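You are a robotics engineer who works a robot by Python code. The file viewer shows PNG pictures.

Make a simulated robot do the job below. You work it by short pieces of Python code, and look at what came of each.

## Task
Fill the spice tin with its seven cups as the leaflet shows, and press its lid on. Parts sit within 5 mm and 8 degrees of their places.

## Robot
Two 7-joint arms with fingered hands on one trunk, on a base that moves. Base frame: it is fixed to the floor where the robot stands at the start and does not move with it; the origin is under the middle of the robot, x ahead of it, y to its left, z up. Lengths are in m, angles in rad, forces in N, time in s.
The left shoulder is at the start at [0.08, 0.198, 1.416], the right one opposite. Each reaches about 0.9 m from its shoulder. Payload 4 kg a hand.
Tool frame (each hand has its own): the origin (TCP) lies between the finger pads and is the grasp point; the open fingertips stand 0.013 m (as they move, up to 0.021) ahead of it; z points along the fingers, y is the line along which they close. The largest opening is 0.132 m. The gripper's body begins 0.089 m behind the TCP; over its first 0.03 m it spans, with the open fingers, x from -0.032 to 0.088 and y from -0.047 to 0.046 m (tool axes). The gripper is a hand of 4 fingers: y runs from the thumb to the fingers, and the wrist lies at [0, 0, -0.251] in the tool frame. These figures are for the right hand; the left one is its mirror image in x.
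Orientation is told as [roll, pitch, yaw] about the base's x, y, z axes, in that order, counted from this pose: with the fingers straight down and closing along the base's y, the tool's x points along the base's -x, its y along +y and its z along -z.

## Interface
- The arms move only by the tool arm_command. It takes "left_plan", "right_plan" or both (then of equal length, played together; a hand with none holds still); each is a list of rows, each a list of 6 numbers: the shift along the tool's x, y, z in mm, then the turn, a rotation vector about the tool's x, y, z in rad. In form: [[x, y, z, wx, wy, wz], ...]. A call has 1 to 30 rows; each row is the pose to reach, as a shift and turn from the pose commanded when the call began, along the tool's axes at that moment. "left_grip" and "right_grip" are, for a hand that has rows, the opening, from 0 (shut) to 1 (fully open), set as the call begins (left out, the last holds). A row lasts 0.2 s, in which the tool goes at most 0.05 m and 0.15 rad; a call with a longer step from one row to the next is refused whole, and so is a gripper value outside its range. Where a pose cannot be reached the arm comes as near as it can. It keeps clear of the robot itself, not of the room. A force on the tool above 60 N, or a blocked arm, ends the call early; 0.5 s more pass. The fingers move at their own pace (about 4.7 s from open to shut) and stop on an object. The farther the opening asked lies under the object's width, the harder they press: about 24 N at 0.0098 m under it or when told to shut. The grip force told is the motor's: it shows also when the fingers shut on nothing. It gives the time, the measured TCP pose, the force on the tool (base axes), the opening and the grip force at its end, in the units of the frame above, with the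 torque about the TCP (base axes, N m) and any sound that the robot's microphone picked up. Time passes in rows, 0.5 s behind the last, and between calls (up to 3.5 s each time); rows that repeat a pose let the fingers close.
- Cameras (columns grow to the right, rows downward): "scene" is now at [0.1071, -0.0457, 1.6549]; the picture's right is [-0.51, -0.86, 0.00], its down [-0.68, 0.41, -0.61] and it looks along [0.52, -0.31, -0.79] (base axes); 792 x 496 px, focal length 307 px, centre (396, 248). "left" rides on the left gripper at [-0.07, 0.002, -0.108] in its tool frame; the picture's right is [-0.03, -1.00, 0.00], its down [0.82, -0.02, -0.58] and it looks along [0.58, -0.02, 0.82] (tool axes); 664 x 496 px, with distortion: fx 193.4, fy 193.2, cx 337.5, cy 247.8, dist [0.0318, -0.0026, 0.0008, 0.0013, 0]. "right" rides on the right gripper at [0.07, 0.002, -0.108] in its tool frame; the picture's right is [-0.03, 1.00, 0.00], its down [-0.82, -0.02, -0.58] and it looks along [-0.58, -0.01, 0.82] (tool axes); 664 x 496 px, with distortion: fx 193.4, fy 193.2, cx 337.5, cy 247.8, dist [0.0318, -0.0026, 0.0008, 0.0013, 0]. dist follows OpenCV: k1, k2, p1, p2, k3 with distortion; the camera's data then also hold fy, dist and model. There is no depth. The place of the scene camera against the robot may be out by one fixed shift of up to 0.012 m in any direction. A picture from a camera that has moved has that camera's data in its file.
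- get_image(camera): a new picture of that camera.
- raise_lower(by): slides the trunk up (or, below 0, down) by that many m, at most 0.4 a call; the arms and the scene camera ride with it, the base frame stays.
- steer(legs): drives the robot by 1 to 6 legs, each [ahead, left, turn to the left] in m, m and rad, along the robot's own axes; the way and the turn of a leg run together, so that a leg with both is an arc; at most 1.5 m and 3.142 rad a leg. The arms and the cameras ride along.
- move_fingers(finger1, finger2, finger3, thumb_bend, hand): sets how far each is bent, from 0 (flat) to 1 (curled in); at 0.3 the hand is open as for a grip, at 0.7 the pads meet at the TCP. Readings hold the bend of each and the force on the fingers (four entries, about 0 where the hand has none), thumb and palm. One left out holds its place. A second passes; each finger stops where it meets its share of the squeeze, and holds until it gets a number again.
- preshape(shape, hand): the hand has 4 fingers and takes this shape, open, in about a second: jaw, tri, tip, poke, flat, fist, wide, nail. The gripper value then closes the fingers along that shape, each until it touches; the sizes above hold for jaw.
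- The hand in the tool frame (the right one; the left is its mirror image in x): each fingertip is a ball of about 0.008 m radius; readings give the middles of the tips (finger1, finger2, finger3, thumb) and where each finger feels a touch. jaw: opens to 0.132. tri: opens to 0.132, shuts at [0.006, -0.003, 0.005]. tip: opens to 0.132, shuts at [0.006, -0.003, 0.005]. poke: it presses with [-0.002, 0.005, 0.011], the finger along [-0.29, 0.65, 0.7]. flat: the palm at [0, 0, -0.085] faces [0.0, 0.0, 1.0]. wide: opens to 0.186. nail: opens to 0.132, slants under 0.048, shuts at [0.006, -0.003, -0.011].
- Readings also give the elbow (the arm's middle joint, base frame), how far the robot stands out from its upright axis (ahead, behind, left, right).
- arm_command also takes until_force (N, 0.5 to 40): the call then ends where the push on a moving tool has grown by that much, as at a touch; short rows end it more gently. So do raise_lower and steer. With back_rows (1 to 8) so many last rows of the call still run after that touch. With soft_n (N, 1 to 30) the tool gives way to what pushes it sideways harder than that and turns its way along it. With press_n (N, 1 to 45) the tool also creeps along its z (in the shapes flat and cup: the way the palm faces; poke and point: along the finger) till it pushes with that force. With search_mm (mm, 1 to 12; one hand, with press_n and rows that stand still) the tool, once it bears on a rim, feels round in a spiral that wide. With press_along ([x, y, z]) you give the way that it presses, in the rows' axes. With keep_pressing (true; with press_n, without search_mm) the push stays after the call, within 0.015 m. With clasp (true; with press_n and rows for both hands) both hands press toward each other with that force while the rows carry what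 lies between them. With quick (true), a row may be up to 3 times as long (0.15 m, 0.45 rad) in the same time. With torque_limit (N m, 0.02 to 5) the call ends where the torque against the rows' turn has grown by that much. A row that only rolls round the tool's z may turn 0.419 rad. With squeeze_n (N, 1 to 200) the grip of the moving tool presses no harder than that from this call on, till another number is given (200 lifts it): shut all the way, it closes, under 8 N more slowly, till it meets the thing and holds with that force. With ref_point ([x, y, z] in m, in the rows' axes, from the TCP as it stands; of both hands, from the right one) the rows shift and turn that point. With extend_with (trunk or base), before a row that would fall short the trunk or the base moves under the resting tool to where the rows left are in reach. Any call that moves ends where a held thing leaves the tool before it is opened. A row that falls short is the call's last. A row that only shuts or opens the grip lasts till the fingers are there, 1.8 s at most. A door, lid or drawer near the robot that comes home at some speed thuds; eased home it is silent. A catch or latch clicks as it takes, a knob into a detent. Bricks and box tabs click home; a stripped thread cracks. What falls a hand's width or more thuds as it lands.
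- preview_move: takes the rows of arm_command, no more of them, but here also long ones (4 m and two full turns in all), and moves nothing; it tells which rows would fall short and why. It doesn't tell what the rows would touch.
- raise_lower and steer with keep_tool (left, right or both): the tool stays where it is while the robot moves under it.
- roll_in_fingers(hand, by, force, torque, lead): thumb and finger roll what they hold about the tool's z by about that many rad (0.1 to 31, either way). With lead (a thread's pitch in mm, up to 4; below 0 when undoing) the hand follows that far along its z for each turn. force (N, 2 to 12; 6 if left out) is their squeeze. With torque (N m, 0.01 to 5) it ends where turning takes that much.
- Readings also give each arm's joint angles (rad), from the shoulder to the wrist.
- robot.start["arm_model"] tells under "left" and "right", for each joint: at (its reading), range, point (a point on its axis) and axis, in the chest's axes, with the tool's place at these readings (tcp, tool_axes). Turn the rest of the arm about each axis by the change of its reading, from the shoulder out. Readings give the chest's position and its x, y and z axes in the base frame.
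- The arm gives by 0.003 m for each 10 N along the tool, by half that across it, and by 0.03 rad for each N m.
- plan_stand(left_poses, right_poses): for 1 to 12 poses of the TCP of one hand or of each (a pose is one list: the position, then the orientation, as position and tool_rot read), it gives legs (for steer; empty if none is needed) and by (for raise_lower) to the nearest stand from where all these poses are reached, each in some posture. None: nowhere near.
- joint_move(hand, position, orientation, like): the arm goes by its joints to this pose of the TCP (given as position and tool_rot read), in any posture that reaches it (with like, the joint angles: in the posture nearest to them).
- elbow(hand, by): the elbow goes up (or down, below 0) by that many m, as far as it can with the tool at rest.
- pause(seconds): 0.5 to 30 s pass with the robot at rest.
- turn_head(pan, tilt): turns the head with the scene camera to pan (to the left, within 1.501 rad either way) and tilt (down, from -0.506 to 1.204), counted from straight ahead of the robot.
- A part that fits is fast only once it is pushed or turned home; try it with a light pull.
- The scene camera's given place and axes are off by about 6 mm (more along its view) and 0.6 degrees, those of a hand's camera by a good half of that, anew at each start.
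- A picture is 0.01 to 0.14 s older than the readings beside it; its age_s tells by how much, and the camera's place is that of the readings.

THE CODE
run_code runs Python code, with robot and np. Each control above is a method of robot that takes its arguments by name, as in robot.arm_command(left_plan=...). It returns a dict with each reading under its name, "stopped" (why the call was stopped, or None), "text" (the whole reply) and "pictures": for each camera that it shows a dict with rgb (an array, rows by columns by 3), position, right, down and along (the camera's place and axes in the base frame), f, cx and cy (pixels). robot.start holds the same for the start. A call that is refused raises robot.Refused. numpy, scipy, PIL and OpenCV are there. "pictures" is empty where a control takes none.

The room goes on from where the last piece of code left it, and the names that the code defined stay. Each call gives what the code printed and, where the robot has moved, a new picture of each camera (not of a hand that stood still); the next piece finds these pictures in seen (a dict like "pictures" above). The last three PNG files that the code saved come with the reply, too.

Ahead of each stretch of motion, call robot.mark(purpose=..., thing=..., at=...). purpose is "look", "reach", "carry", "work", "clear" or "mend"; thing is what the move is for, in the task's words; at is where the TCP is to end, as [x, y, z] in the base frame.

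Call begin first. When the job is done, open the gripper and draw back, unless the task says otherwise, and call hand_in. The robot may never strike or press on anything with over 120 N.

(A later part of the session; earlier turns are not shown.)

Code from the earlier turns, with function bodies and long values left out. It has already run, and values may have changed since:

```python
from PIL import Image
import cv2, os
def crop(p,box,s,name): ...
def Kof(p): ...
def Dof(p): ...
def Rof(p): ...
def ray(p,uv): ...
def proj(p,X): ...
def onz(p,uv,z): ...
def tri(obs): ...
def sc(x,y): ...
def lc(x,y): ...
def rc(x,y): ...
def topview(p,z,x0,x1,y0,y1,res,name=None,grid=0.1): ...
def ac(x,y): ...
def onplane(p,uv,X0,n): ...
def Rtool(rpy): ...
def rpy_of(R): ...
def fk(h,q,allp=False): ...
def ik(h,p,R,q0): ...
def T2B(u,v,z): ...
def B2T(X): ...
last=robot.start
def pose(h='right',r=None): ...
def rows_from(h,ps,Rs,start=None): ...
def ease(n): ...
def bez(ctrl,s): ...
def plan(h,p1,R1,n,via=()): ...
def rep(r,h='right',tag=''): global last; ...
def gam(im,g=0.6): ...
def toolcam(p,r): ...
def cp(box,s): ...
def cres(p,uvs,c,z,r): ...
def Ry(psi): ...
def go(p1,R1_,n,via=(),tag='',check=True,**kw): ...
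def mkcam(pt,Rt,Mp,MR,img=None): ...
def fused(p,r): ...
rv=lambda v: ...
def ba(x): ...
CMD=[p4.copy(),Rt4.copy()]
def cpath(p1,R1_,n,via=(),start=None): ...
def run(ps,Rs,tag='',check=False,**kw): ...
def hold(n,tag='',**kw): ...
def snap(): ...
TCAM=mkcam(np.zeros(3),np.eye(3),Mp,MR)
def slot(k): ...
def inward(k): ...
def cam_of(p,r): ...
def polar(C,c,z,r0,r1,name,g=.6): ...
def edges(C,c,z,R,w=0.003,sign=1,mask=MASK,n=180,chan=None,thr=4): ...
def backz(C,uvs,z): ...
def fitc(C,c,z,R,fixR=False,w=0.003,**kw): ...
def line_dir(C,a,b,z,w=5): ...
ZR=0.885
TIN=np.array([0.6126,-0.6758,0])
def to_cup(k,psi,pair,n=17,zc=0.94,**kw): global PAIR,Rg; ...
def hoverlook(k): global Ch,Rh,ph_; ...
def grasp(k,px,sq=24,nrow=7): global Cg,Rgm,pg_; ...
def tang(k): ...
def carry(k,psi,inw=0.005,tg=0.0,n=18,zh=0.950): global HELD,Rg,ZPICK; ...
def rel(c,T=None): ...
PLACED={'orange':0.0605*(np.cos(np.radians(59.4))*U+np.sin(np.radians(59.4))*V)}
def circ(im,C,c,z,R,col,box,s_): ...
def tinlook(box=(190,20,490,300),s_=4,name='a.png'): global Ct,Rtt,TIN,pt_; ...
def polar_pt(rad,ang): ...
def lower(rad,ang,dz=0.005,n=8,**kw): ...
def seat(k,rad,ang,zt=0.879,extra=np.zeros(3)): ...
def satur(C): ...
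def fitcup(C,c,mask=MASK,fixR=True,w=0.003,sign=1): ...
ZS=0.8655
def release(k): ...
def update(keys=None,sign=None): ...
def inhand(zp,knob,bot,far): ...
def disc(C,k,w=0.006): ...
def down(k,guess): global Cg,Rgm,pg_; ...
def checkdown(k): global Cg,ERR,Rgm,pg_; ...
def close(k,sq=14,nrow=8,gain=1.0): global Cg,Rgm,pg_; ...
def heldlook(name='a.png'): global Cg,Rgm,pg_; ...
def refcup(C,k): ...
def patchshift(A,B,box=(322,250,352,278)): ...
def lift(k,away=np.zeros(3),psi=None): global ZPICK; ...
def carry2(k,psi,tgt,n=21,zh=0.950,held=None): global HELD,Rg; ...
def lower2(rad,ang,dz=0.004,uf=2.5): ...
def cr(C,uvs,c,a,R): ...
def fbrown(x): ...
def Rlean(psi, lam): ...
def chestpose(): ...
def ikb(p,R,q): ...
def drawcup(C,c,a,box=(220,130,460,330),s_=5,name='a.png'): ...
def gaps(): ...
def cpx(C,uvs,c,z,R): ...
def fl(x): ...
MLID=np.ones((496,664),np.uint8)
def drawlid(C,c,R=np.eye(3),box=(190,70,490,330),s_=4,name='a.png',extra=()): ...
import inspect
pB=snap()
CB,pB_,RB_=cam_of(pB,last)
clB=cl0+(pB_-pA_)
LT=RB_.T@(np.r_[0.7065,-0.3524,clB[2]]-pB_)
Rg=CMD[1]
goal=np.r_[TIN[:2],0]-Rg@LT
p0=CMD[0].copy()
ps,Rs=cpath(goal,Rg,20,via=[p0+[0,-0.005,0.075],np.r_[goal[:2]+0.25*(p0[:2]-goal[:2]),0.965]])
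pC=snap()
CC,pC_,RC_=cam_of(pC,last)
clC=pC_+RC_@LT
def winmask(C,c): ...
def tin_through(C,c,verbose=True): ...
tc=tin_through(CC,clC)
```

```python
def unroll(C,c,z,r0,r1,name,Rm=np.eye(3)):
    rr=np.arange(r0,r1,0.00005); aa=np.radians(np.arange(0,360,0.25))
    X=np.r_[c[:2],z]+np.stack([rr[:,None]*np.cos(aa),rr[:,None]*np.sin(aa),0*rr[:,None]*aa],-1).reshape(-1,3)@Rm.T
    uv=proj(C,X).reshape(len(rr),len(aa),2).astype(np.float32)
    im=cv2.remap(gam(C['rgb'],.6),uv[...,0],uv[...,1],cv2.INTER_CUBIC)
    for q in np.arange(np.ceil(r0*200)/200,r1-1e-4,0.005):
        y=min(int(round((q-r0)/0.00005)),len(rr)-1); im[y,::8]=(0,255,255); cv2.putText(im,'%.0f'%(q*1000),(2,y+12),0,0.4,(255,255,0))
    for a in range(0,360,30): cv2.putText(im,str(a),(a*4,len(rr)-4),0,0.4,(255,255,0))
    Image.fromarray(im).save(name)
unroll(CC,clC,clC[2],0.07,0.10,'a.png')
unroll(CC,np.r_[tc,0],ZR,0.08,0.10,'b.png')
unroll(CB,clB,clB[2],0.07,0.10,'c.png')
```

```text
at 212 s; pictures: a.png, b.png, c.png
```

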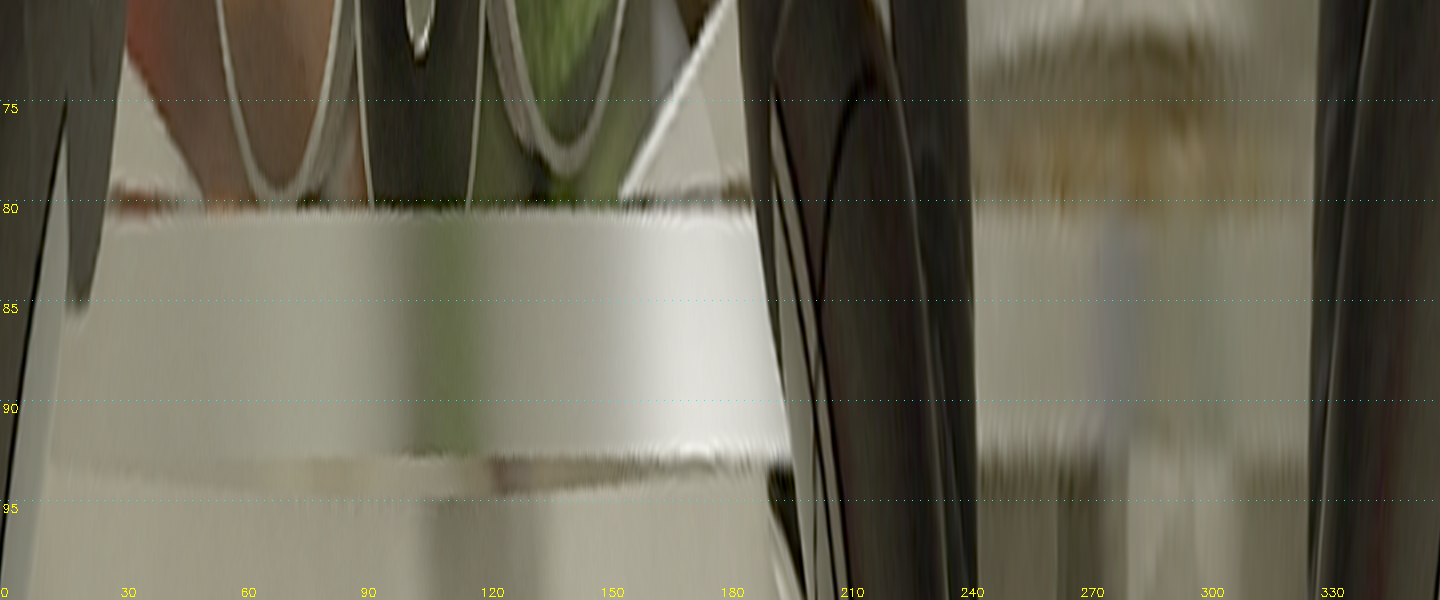

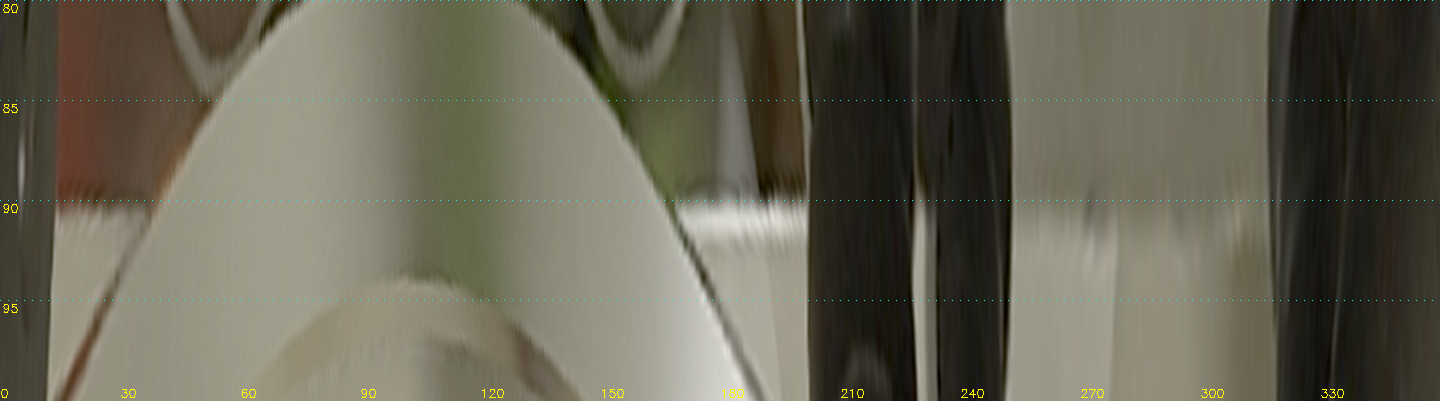

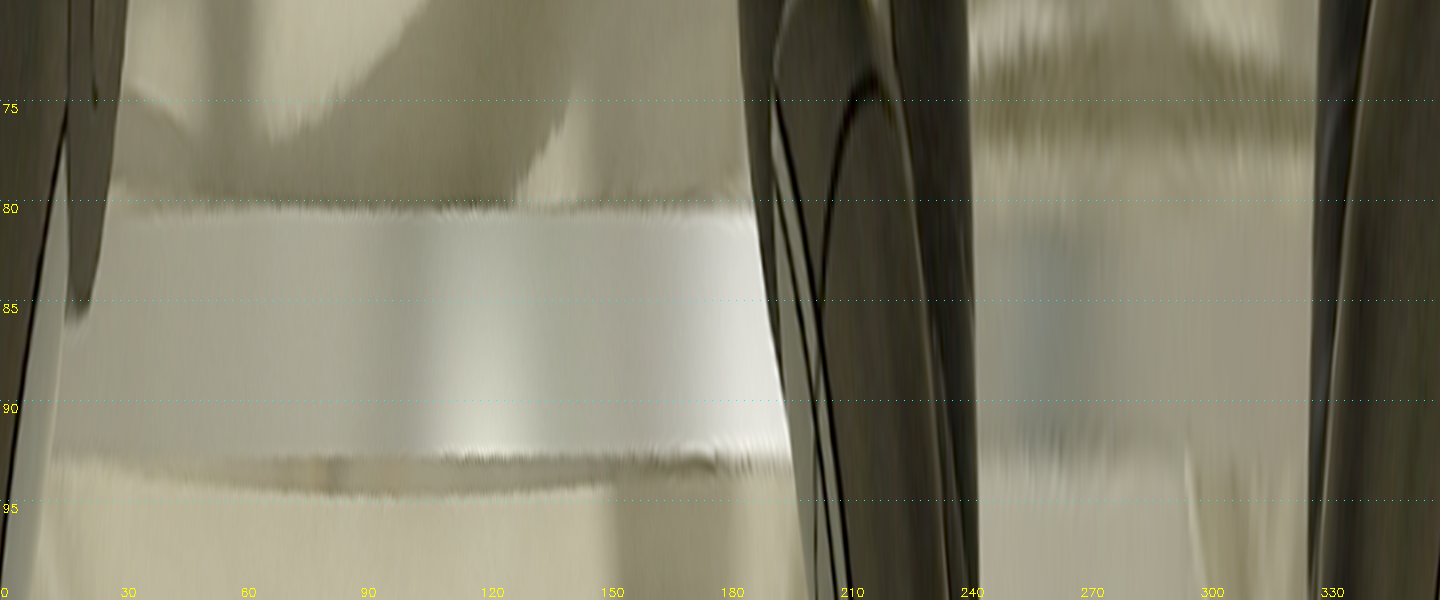

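```python
g=CMD[0]+[0.0006,0.0006,0]; g[2]=0.9185
ps,Rs=cpath(g,Rg,5)
r=run(ps,Rs,'lid to rim')
def lidlook():
    global CD,pD_,RD_,clD,tcD
    p=snap(); CD,pD_,RD_=cam_of(p,last)
    clD=pD_+RD_@LT
    o=fitc(CD,clD,clD[2],0.0929,w=0.002,sign=-1,mask=MLID,thr=2); print('lid',clD,o)
    tcD=tin_through(CD,clD); print('tin-lid mm',((tcD-o[0])*1000).round(2),'fused-cmd',((pD_-CMD[0])*1000).round(1))
    drawlid(CD,clD,name='a.png',extra=[(np.r_[tcD,0],ZR,0.09)]+[(np.r_[tcD,0]+d,ZS,0.0272) for d in PLACED.values()])
    unroll(CD,clD,clD[2],0.07,0.10,'b.png')
lidlook()
unroll(CD,np.r_[tcD,0],ZR,0.08,0.10,'c.png')
```

```text
lid to rim t 216.3 stopped None
   position [0.6089, -0.6586, 0.9191]
   tool_rot [-0.003, -0.002, -1.281]
   contact_force [-0.5, -0.1, -1.5]
   width 0.0074
   grasp_force 3.3
   finger forces [0.0, 3.4, 3.9, 0.0, 0.0, 0.0]
   fingertips [[0.018, 0.0083, 0.0049], [-0.018, 0.0191, 0.0051], [-0.018, -0.0201, 0.0047], [0.0186, -0.006, 0.0037]]
   joint angles [1.281, 0.414, 0.583, 0.932, 2.155, 2.498, 1.021]
   read-cmd mm [0.9 0.7 0.6] rot [-0.0028  0.0023 -0.0018] chest z 1.3134 []
lid [ 0.6135 -0.6751  0.906 ] (array([ 0.6136, -0.675 ]), np.float64(0.09276796184675487), 57, 0.01)
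green (array([ 0.5548, -0.6622]), np.float64(0.02691608411740712), 53, 0.09) -> tin [ 0.6134 -0.6758]
orange (array([ 0.6545, -0.632 ]), np.float64(0.027147446101086384), 45, 0.1) -> tin [ 0.6136 -0.6759]
black (array([ 0.5966, -0.6175]), np.float64(0.02698449623945533), 58, 0.09) -> tin [ 0.6134 -0.6757]
rim (array([ 0.614 , -0.6762]), np.float64(0.09089302428001331), 66, 0.25)
rim fixR (array([ 0.6142, -0.6772]), 0.09, 67, 0.28)
tin-lid mm [-0.1 -0.8] fused-cmd [1.2 0.8 0.9]
at 216 s; pictures: scene, right, a.png, b.png, c.png
```

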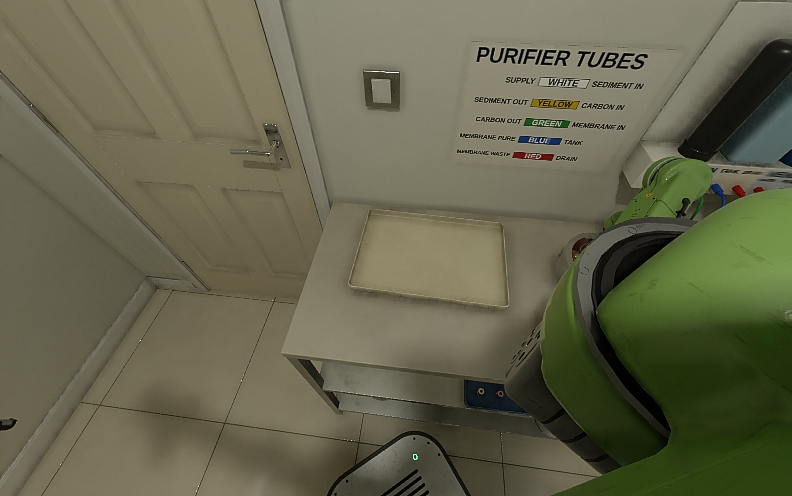

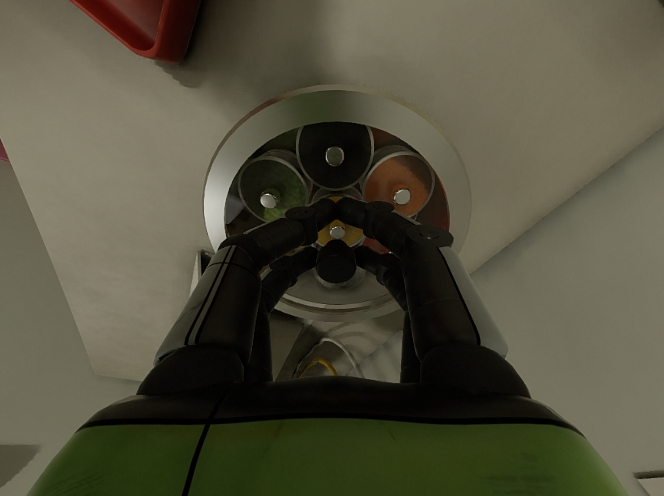

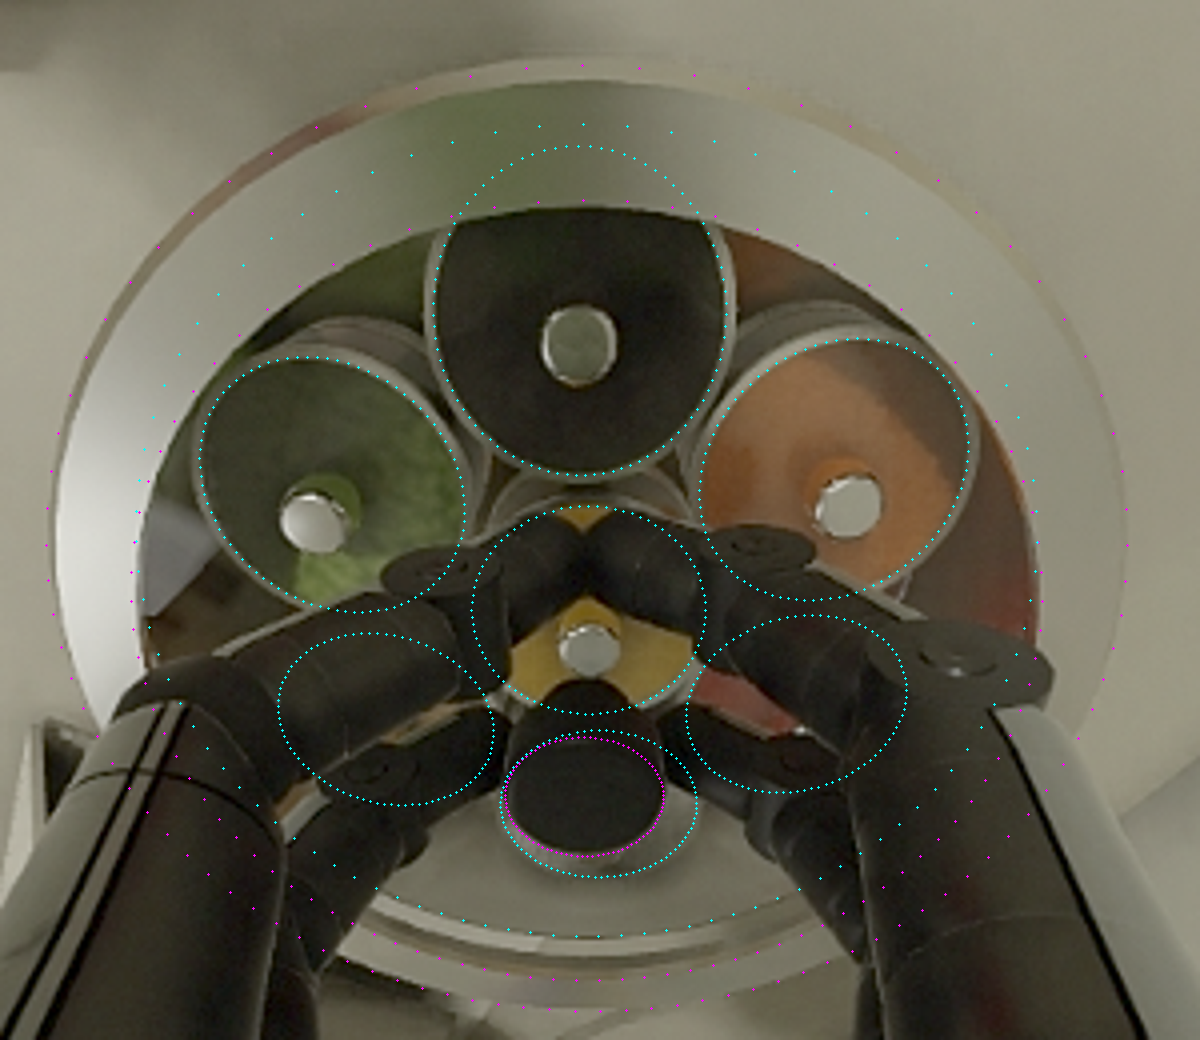

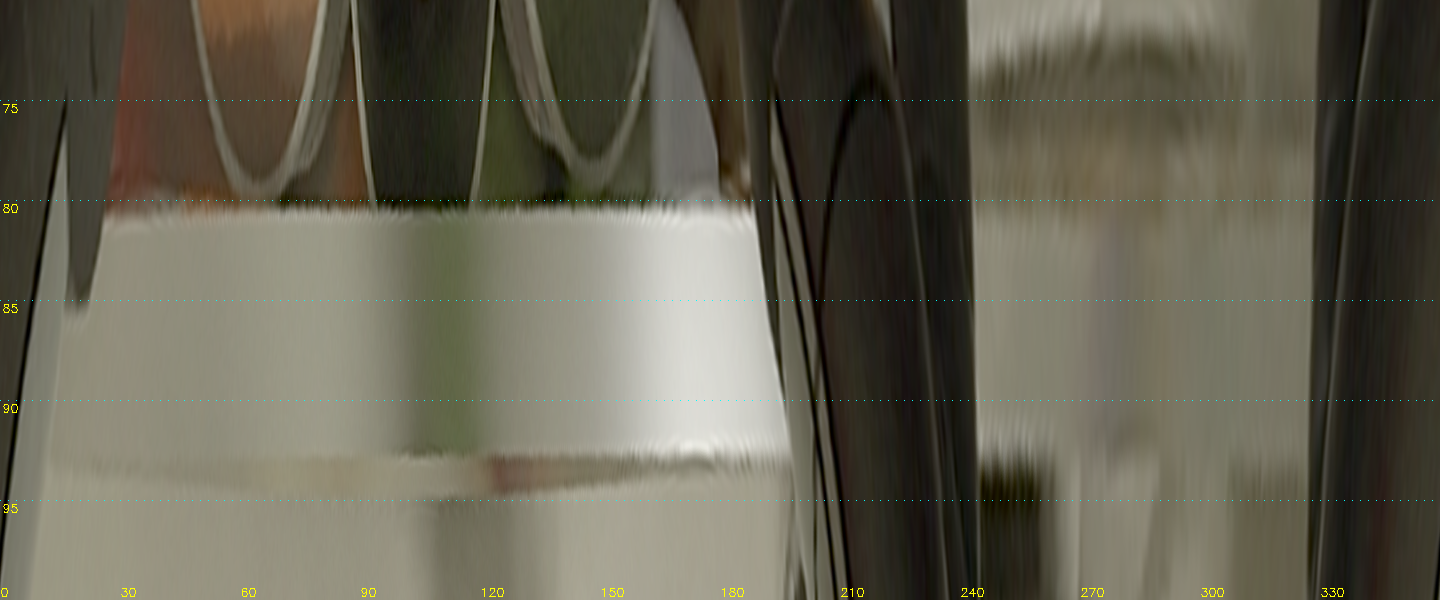

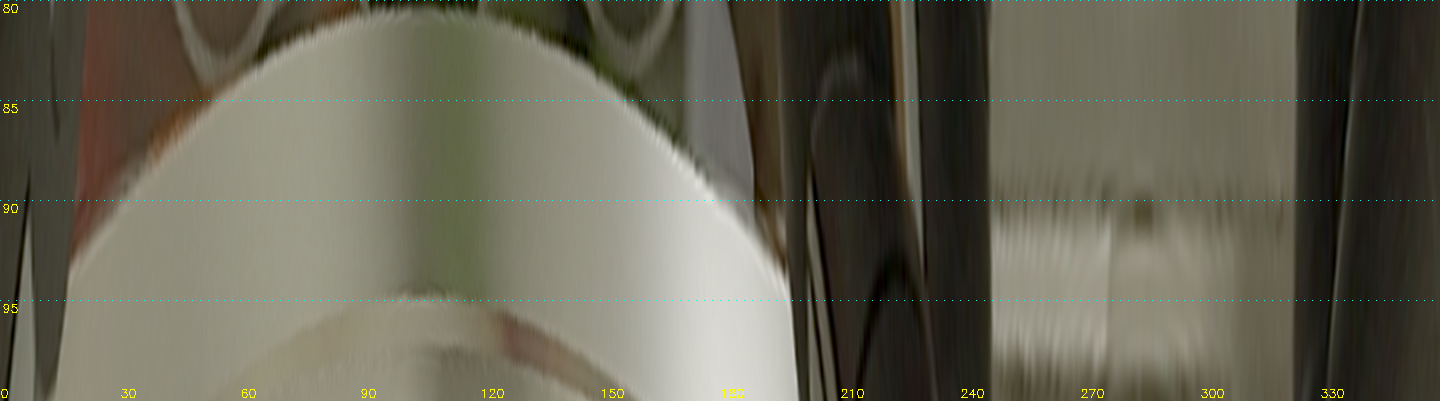

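```python
p0=CMD[0].copy(); ps=[]
zs=np.arange(p0[2]-0.0012,0.8985,-0.0012)
for i,z in enumerate(zs):
    f=min(1,(i+1)/2); ps.append(np.array([p0[0]+0.0*f,p0[1]-0.0007*f,z]))
r=run(ps,[Rg]*len(ps),'set lid',until_force=4)
print(r['text'].split('right_position')[1])
lidlook()
```

```text
set lid t 222.4 stopped stopped in row 16 (right hand): the force on the tool changed by as much as was asked; the commanded pose now lies on the row's line, as far along as the tool got
   position [0.6098, -0.6594, 0.9022]
   tool_rot [-0.003, -0.002, -1.281]
   contact_force [0.2, 3.1, 2.0]
   width 0.0086
   grasp_force 3.0
   finger forces [0.0, 7.8, 8.3, 0.0, 0.0, 0.0]
   fingertips [[0.0186, 0.0074, 0.0041], [-0.0184, 0.0174, 0.0054], [-0.018, -0.0201, 0.0047], [0.0186, -0.006, 0.0037]]
   joint angles [1.283, 0.428, 0.52, 0.946, 2.21, 2.426, 1.075]
   read-cmd mm [1.8 0.6 2.9] rot [-0.0028  0.0023 -0.0018] chest z 1.3133 []
: [0.6098, -0.6594, 0.9022]
right_tool_rot: [-0.003, -0.002, -1.281]
right_contact_force: [0.2, 3.1, 2.0]
right_torque: [0.0, 0.01, 0.0]
right_width: 0.0086
right_grasp_force: 3.0
right_shape: tip
right_bend: [0.71, 0.64, 0.63, 0.7]
right_finger forces: [0.0, 7.8, 8.3, 0.0, 0.0, 0.0]
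right_fingertips: [[0.0186, 0.0074, 0.0041], [-0.0184, 0.0174, 0.0054], [-0.018, -0.0201, 0.0047], [0.0186, -0.006, 0.0037]]
right_touch: [-, [-0.0174, 0.0139, 0.0066], [-0.0176, -0.0157, 0.0068], -]
right_joint angles: [1.283, 0.428, 0.52, 0.946, 2.21, 2.426, 1.075]
right_elbow: [0.4082, -0.4345, 1.0926]
right joints allow a turn about the tool's z of: [1.92, -4.363]
trunk travel left (down, up): [-0.723, 0.117]
robot x, y, heading: [0.1028, -0.1161, 0.434]
stands out: [0.525, 0.275, 0.598, 0.763]
chest position: [0.1067, -0.117, 1.3133]
chest axes: [[0.9072, 0.4208, -0.0016], [-0.4208, 0.9072, -0.0001], [0.0014, 0.0007, 1.0]]
head pan, tilt: [-0.541, 0.915]
stopped in row 16 (right hand): the force on the tool changed by as much as was asked; the commanded pose now lies on the row's line, as far along as the tool got
lid [ 0.6132 -0.676   0.8885] (array([ 0.613 , -0.6761]), np.float64(0.0930554686105623), 59, 0.01)
green (array([ 0.5543, -0.662 ]), np.float64(0.026788885633995476), 38, 0.09) -> tin [ 0.613  -0.6756]
orange (array([ 0.6535, -0.6318]), np.float64(0.026947302026691003), 35, 0.08) -> tin [ 0.6125 -0.6757]
black (array([ 0.5958, -0.6175]), np.float64(0.02683431103807816), 56, 0.09) -> tin [ 0.6127 -0.6757]
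rim OpenCV(4.12.0) /io/opencv/modules/core/src/matrix_expressions.cpp:24: error: (-5:Bad argument) Matrix operand is an empty matrix. in function 'checkOperandsExist'

tin-lid mm [-0.3   0.44] fused-cmd [-0.9 -0.1 -0.4]
at 222 s; pictures: scene, right, a.png, b.png
```

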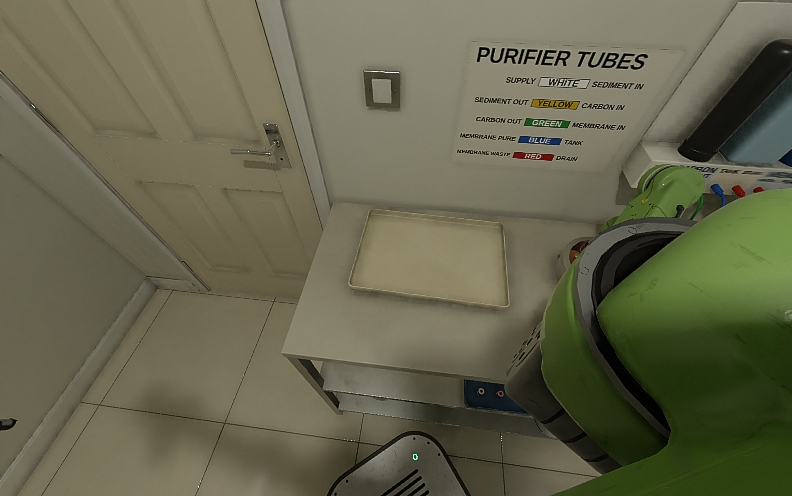

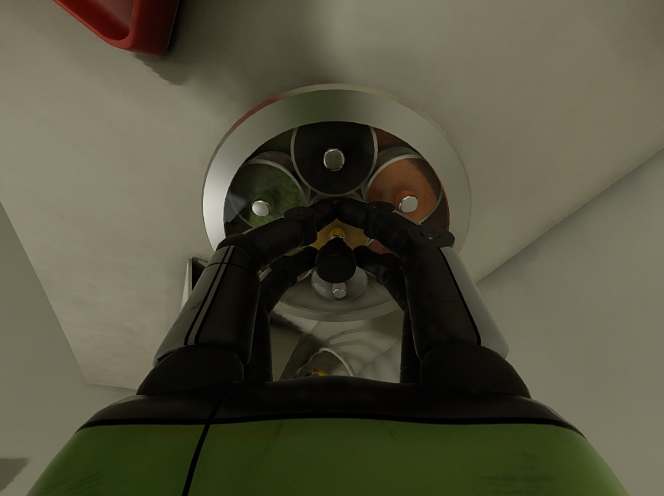

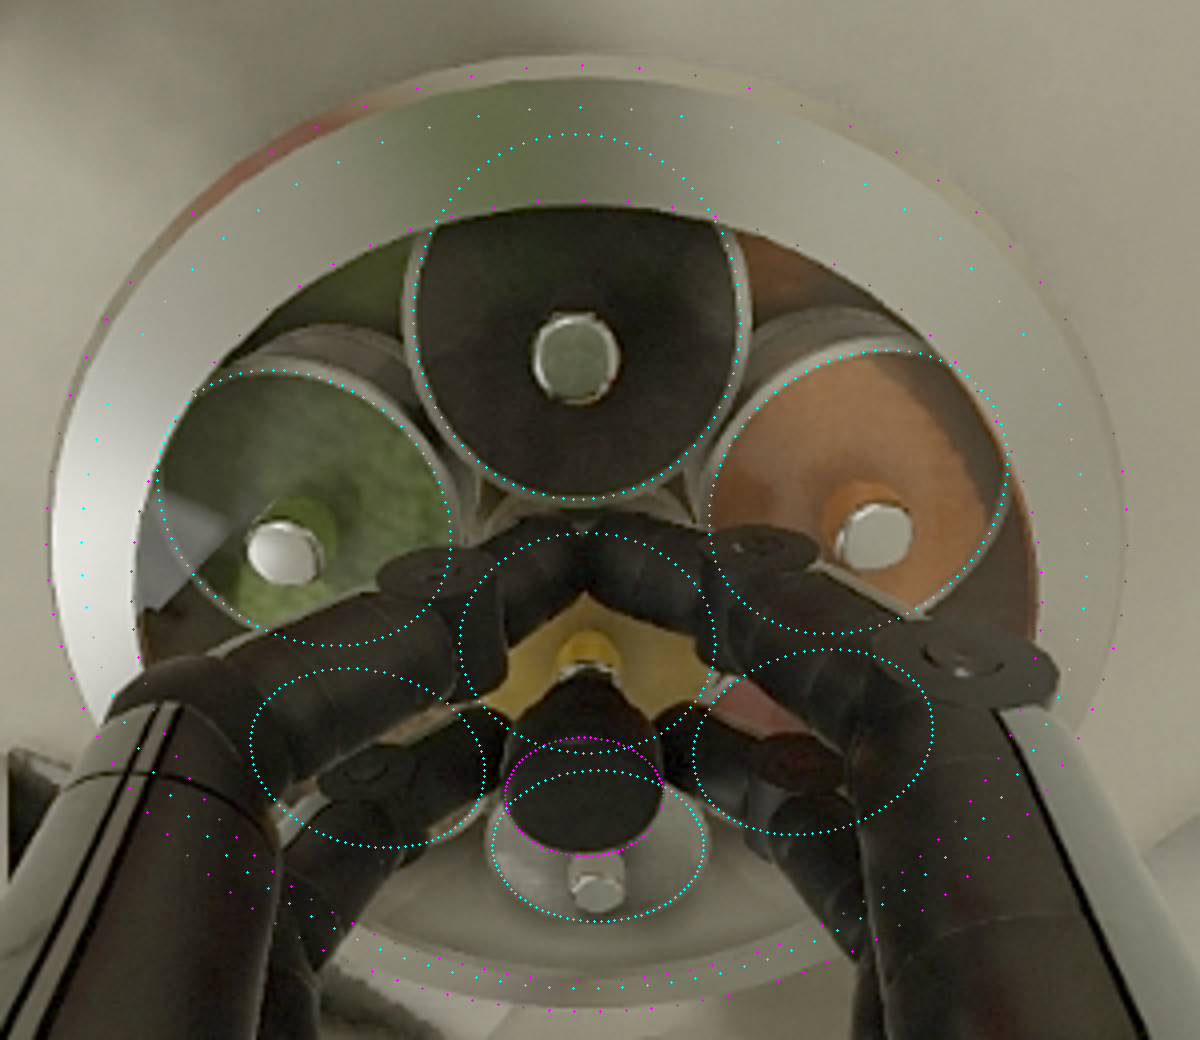

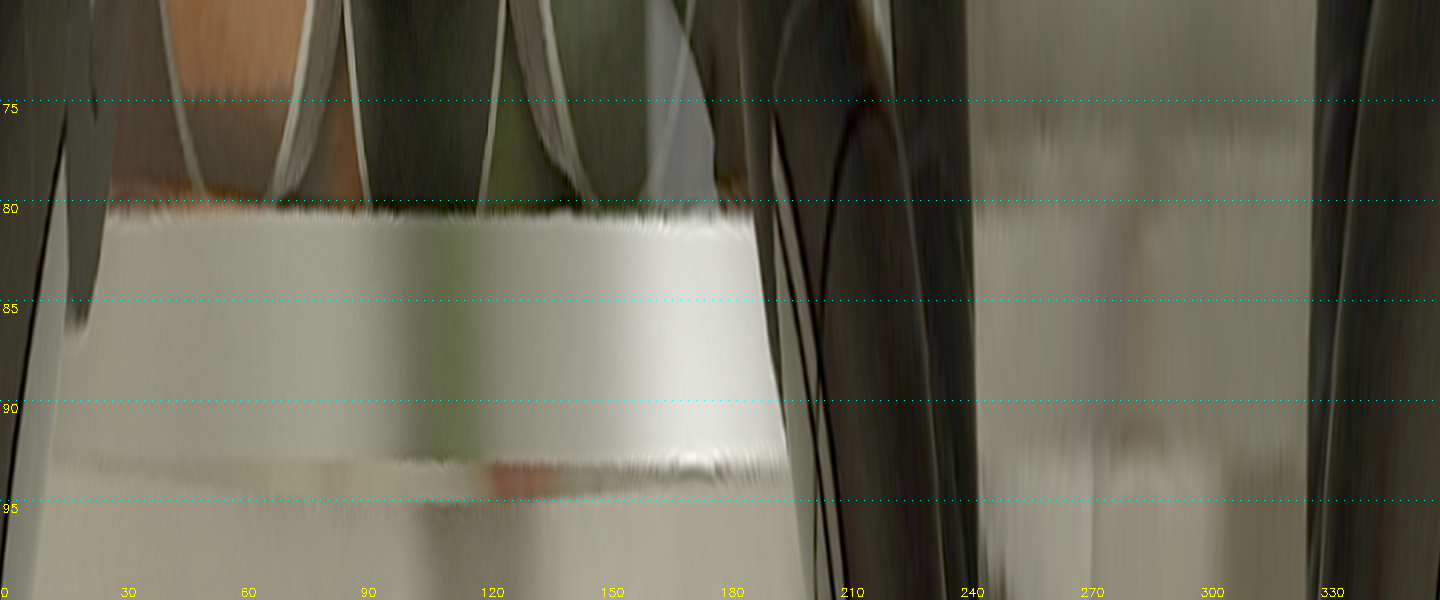

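```python
CE,pE_,clE=CD,pD_.copy(),clD.copy()
robot.mark(purpose="work",thing="lid",at=[float(CMD[0][0]),float(CMD[0][1]),0.900])
r=hold(10,'press lid',press_n=30)
print(r['text'].split('right_position')[1])
lidlook()
```

```text
press lid t 224.6 stopped None
   position [0.6088, -0.6596, 0.8985]
   tool_rot [0.0, -0.015, -1.279]
   contact_force [-6.5, 7.3, 28.9]
   width 0.009
   grasp_force 13.8
   finger forces [0.1, 22.4, 21.5, 0.0, 0.0, 0.0]
   fingertips [[0.0177, 0.0054, 0.0039], [-0.0183, 0.0165, 0.0039], [-0.0177, -0.0189, 0.0034], [0.0194, -0.0045, 0.0041]]
   joint angles [1.281, 0.445, 0.483, 0.948, 2.239, 2.381, 1.105]
   read-cmd mm [-1.  -0.2 -3.7] rot [-0.0144 -0.0043  0.0002] chest z 1.3123 ['heard: snap']
: [0.6088, -0.6596, 0.8985]
right_tool_rot: [0.0, -0.015, -1.279]
right_contact_force: [-6.5, 7.3, 28.9]
right_mean force: [-4.07, 5.13, 23.89]
right_torque: [0.07, 0.2, 0.08]
right_width: 0.009
right_grasp_force: 13.8
right_shape: tip
right_bend: [0.72, 0.65, 0.64, 0.71]
right_finger forces: [0.1, 22.4, 21.5, 0.0, 0.0, 0.0]
right_fingertips: [[0.0177, 0.0054, 0.0039], [-0.0183, 0.0165, 0.0039], [-0.0177, -0.0189, 0.0034], [0.0194, -0.0045, 0.0041]]
right_touch: [-, [-0.0157, 0.0147, 0.0082], [-0.0175, -0.0165, 0.0087], -]
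right_joint angles: [1.281, 0.445, 0.483, 0.948, 2.239, 2.381, 1.105]
right_elbow: [0.4113, -0.4352, 1.0912]
right joints allow a turn about the tool's z of: [1.92, -4.363]
trunk travel left (down, up): [-0.723, 0.117]
robot x, y, heading: [0.1028, -0.1161, 0.434]
stands out: [0.524, 0.275, 0.602, 0.759]
chest position: [0.102, -0.1109, 1.3123]
chest axes: [[0.9072, 0.4207, 0.0001], [-0.4207, 0.9072, -0.0051], [-0.0022, 0.0046, 1.0]]
head pan, tilt: [-0.541, 0.915]
heard: snap
lid [ 0.6137 -0.6764  0.8859] (array([ 0.6137, -0.6768]), np.float64(0.09393383150162873), 59, 0.01)
green (array([ 0.5551, -0.6622]), np.float64(0.026721975770436487), 38, 0.1) -> tin [ 0.6137 -0.6759]
orange (array([ 0.654 , -0.6322]), np.float64(0.026886434614796388), 34, 0.09) -> tin [ 0.6131 -0.6761]
black (array([ 0.5966, -0.6179]), np.float64(0.02675211565959994), 50, 0.08) -> tin [ 0.6135 -0.6761]
rim OpenCV(4.12.0) /io/opencv/modules/core/src/matrix_expressions.cpp:24: error: (-5:Bad argument) Matrix operand is an empty matrix. in function 'checkOperandsExist'

tin-lid mm [-0.23  0.8 ] fused-cmd [-0.5 -0.3 -3.2]
at 225 s; pictures: scene, a.png, b.png
```

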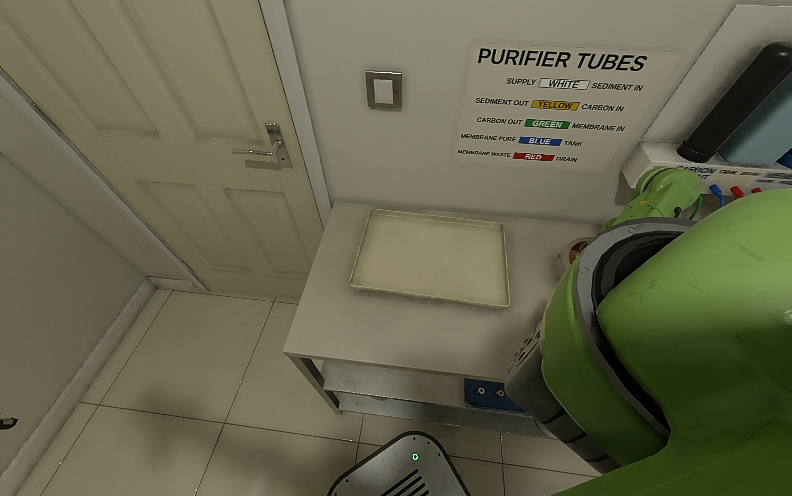

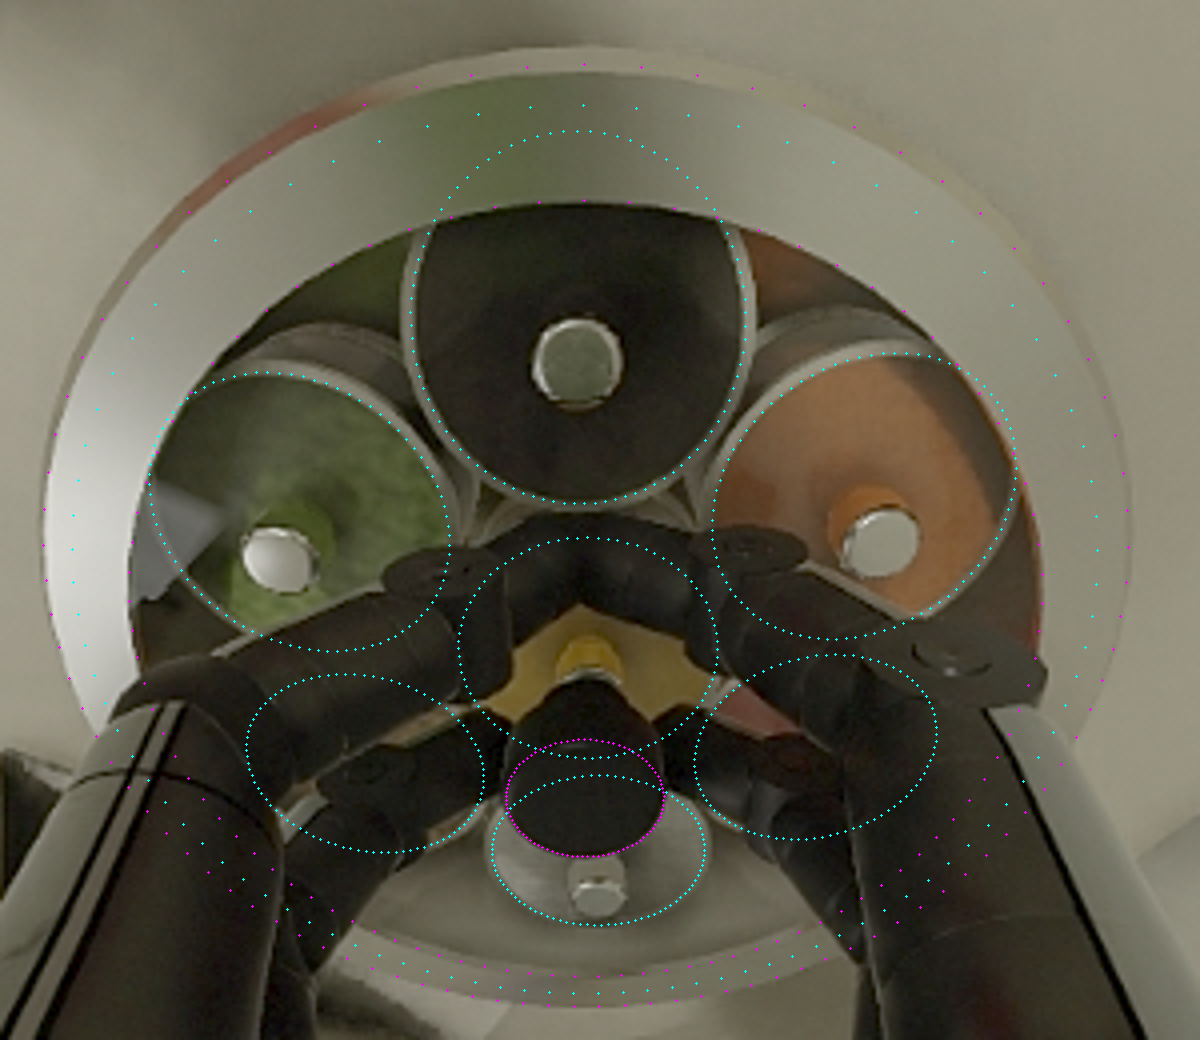

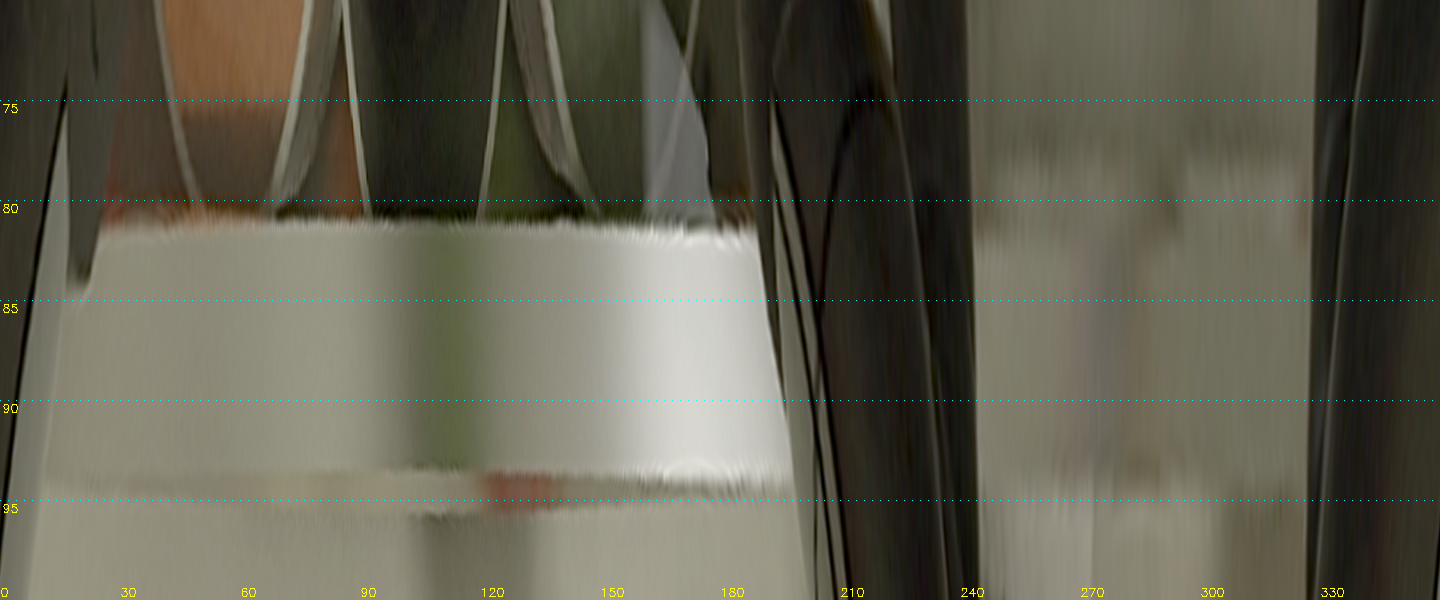

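```python
g=robot.get_image(camera='right'); print({k:v for k,v in g.items() if k in('right_position','right_contact_force','clock')})
r=rep(robot.arm_command(right_plan=[[0,0,-z,0,0,0] for z in (1.2,2.6,4.0,5.0)]),tag='ease')
print(r['text'].split('right_position')[1][:300])
```

```text
{}
ease t 225.5 stopped None
   position [0.6088, -0.6596, 0.8986]
   tool_rot [-0.002, -0.015, -1.279]
   contact_force [-3.9, 2.4, 22.1]
   width 0.0089
   grasp_force 14.2
   finger forces [0.1, 21.6, 19.3, 0.0, 0.0, 0.1]
   fingertips [[0.0177, 0.0054, 0.0039], [-0.0183, 0.0165, 0.0039], [-0.0177, -0.0189, 0.0034], [0.0194, -0.0045, 0.0041]]
   joint angles [1.281, 0.438, 0.492, 0.949, 2.232, 2.389, 1.1]
: [0.6088, -0.6596, 0.8986]
right_tool_rot: [-0.002, -0.015, -1.279]
right_contact_force: [-3.9, 2.4, 22.1]
right_torque: [0.05, 0.11, 0.06]
right_width: 0.0089
right_grasp_force: 14.2
right_shape: tip
right_bend: [0.72, 0.65, 0.64, 0.71]
right_finger forces: [0.1, 21.6, 19.3, 0.0, 0.0, 0.1]
right_f
at 226 s; pictures: scene
```

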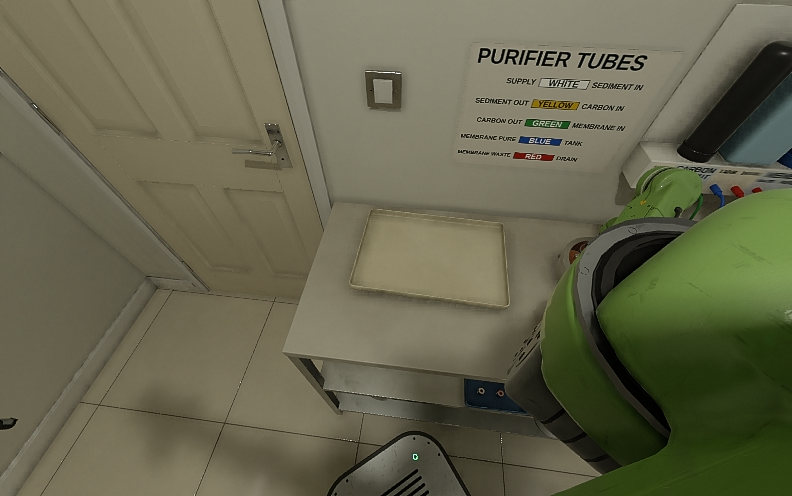

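```python
r=rep(robot.arm_command(right_plan=[[0,0,-z,0,0,0] for z in np.arange(1.25,10.1,1.25)],until_force=24),tag='ease')
print(r['text'].split('right_position')[1])
```

```text
ease t 227.3 stopped None
   position [0.6089, -0.6597, 0.8988]
   tool_rot [-0.006, -0.007, -1.279]
   contact_force [-0.8, 1.3, 5.7]
   width 0.008
   grasp_force 14.7
   finger forces [0.0, 18.1, 18.7, 0.0, 0.0, 0.0]
   fingertips [[0.0177, 0.0054, 0.0039], [-0.0183, 0.0165, 0.0039], [-0.0177, -0.0189, 0.0034], [0.0194, -0.0045, 0.0041]]
   joint angles [1.281, 0.428, 0.51, 0.953, 2.217, 2.412, 1.084]
: [0.6089, -0.6597, 0.8988]
right_tool_rot: [-0.006, -0.007, -1.279]
right_contact_force: [-0.8, 1.3, 5.7]
right_torque: [-0.08, 0.0, 0.01]
right_width: 0.008
right_grasp_force: 14.7
right_shape: tip
right_bend: [0.71, 0.65, 0.64, 0.72]
right_finger forces: [0.0, 18.1, 18.7, 0.0, 0.0, 0.0]
right_fingertips: [[0.0177, 0.0054, 0.0039], [-0.0183, 0.0165, 0.0039], [-0.0177, -0.0189, 0.0034], [0.0194, -0.0045, 0.0041]]
right_touch: [-, [-0.0187, 0.0139, 0.0056], [-0.0176, -0.0168, 0.0061], -]
right_joint angles: [1.281, 0.428, 0.51, 0.953, 2.217, 2.412, 1.084]
right_elbow: [0.4107, -0.4343, 1.09]
right joints allow a turn about the tool's z of: [1.92, -4.363]
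trunk travel left (down, up): [-0.723, 0.117]
robot x, y, heading: [0.1028, -0.1162, 0.434]
stands out: [0.525, 0.275, 0.599, 0.762]
chest position: [0.1032, -0.1187, 1.3131]
chest axes: [[0.9072, 0.4206, -0.0013], [-0.4206, 0.9072, -0.0005], [0.0009, 0.001, 1.0]]
head pan, tilt: [-0.541, 0.915]
at 227 s; pictures: scene
```

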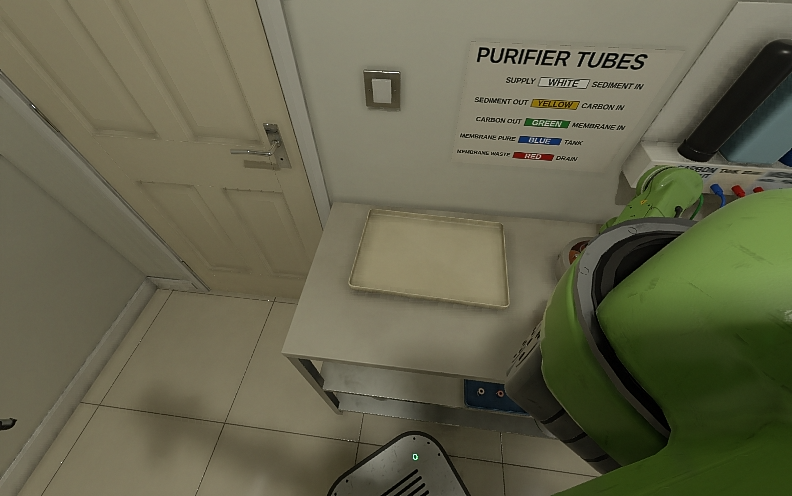

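```python
pF=snap()
r=rep(robot.arm_command(right_plan=[[0,0,-z,0,0,0] for z in (1.5,3,4.5,5.6,6.2,6.2,6.2)]),tag='pull')
print(r['text'].split('right_position')[1])
pG=snap()
lidlook()
crop(gam(pF['rgb'],.6),(190,70,490,330),4,'b.png')
```

```text
pull t 228.4 stopped stopped in row 5 (right hand): the held thing left the tool; the commanded pose is now the measured one
   position [0.609, -0.6604, 0.9012]
   tool_rot [-0.007, 0.001, -1.28]
   contact_force [-0.4, -0.8, -2.1]
   width 0.0074
   grasp_force 14.3
   finger forces [0.0, 16.3, 17.9, 0.1, 0.0, 0.1]
   fingertips [[0.0177, 0.0054, 0.0039], [-0.0183, 0.0165, 0.0039], [-0.0183, -0.0188, 0.0044], [0.0194, -0.0045, 0.0041]]
   joint angles [1.281, 0.426, 0.517, 0.949, 2.208, 2.426, 1.073]
: [0.609, -0.6604, 0.9012]
right_tool_rot: [-0.007, 0.001, -1.28]
right_contact_force: [-0.4, -0.8, -2.1]
right_torque: [0.0, 0.05, -0.01]
right_width: 0.0074
right_grasp_force: 14.3
right_shape: tip
right_bend: [0.71, 0.65, 0.64, 0.72]
right_finger forces: [0.0, 16.3, 17.9, 0.1, 0.0, 0.1]
right_fingertips: [[0.0177, 0.0054, 0.0039], [-0.0183, 0.0165, 0.0039], [-0.0183, -0.0188, 0.0044], [0.0194, -0.0045, 0.0041]]
right_touch: [-, [-0.0178, 0.0141, 0.0041], [-0.0187, -0.0148, 0.0046], -]
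right_joint angles: [1.281, 0.426, 0.517, 0.949, 2.208, 2.426, 1.073]
right_elbow: [0.4108, -0.433, 1.0893]
right joints allow a turn about the tool's z of: [1.92, -4.363]
trunk travel left (down, up): [-0.723, 0.117]
robot x, y, heading: [0.1028, -0.1161, 0.434]
stands out: [0.525, 0.275, 0.597, 0.764]
chest position: [0.1059, -0.1187, 1.3135]
chest axes: [[0.9072, 0.4207, -0.0017], [-0.4207, 0.9072, 0.001], [0.0019, -0.0002, 1.0]]
head pan, tilt: [-0.541, 0.915]
stopped in row 5 (right hand): the held thing left the tool; the commanded pose is now the measured one
lid [ 0.6132 -0.6765  0.8877] (array([ 0.6132, -0.6768]), np.float64(0.09365843369347258), 59, 0.01)
green (array([ 0.5543, -0.6632]), np.float64(0.02707563086965693), 37, 0.1) -> tin [ 0.613  -0.6768]
orange (array([ 0.6543, -0.6328]), np.float64(0.027167882239599102), 32, 0.05) -> tin [ 0.6134 -0.6766]
black (array([ 0.5962, -0.6183]), np.float64(0.027053218623825818), 47, 0.1) -> tin [ 0.6131 -0.6765]
rim OpenCV(4.12.0) /io/opencv/modules/core/src/matrix_expressions.cpp:24: error: (-5:Bad argument) Matrix operand is an empty matrix. in function 'checkOperandsExist'

tin-lid mm [-0.08  0.11] fused-cmd [-0.9 -0.5 -1.2]
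at 228 s; pictures: scene, a.png, b.png
```

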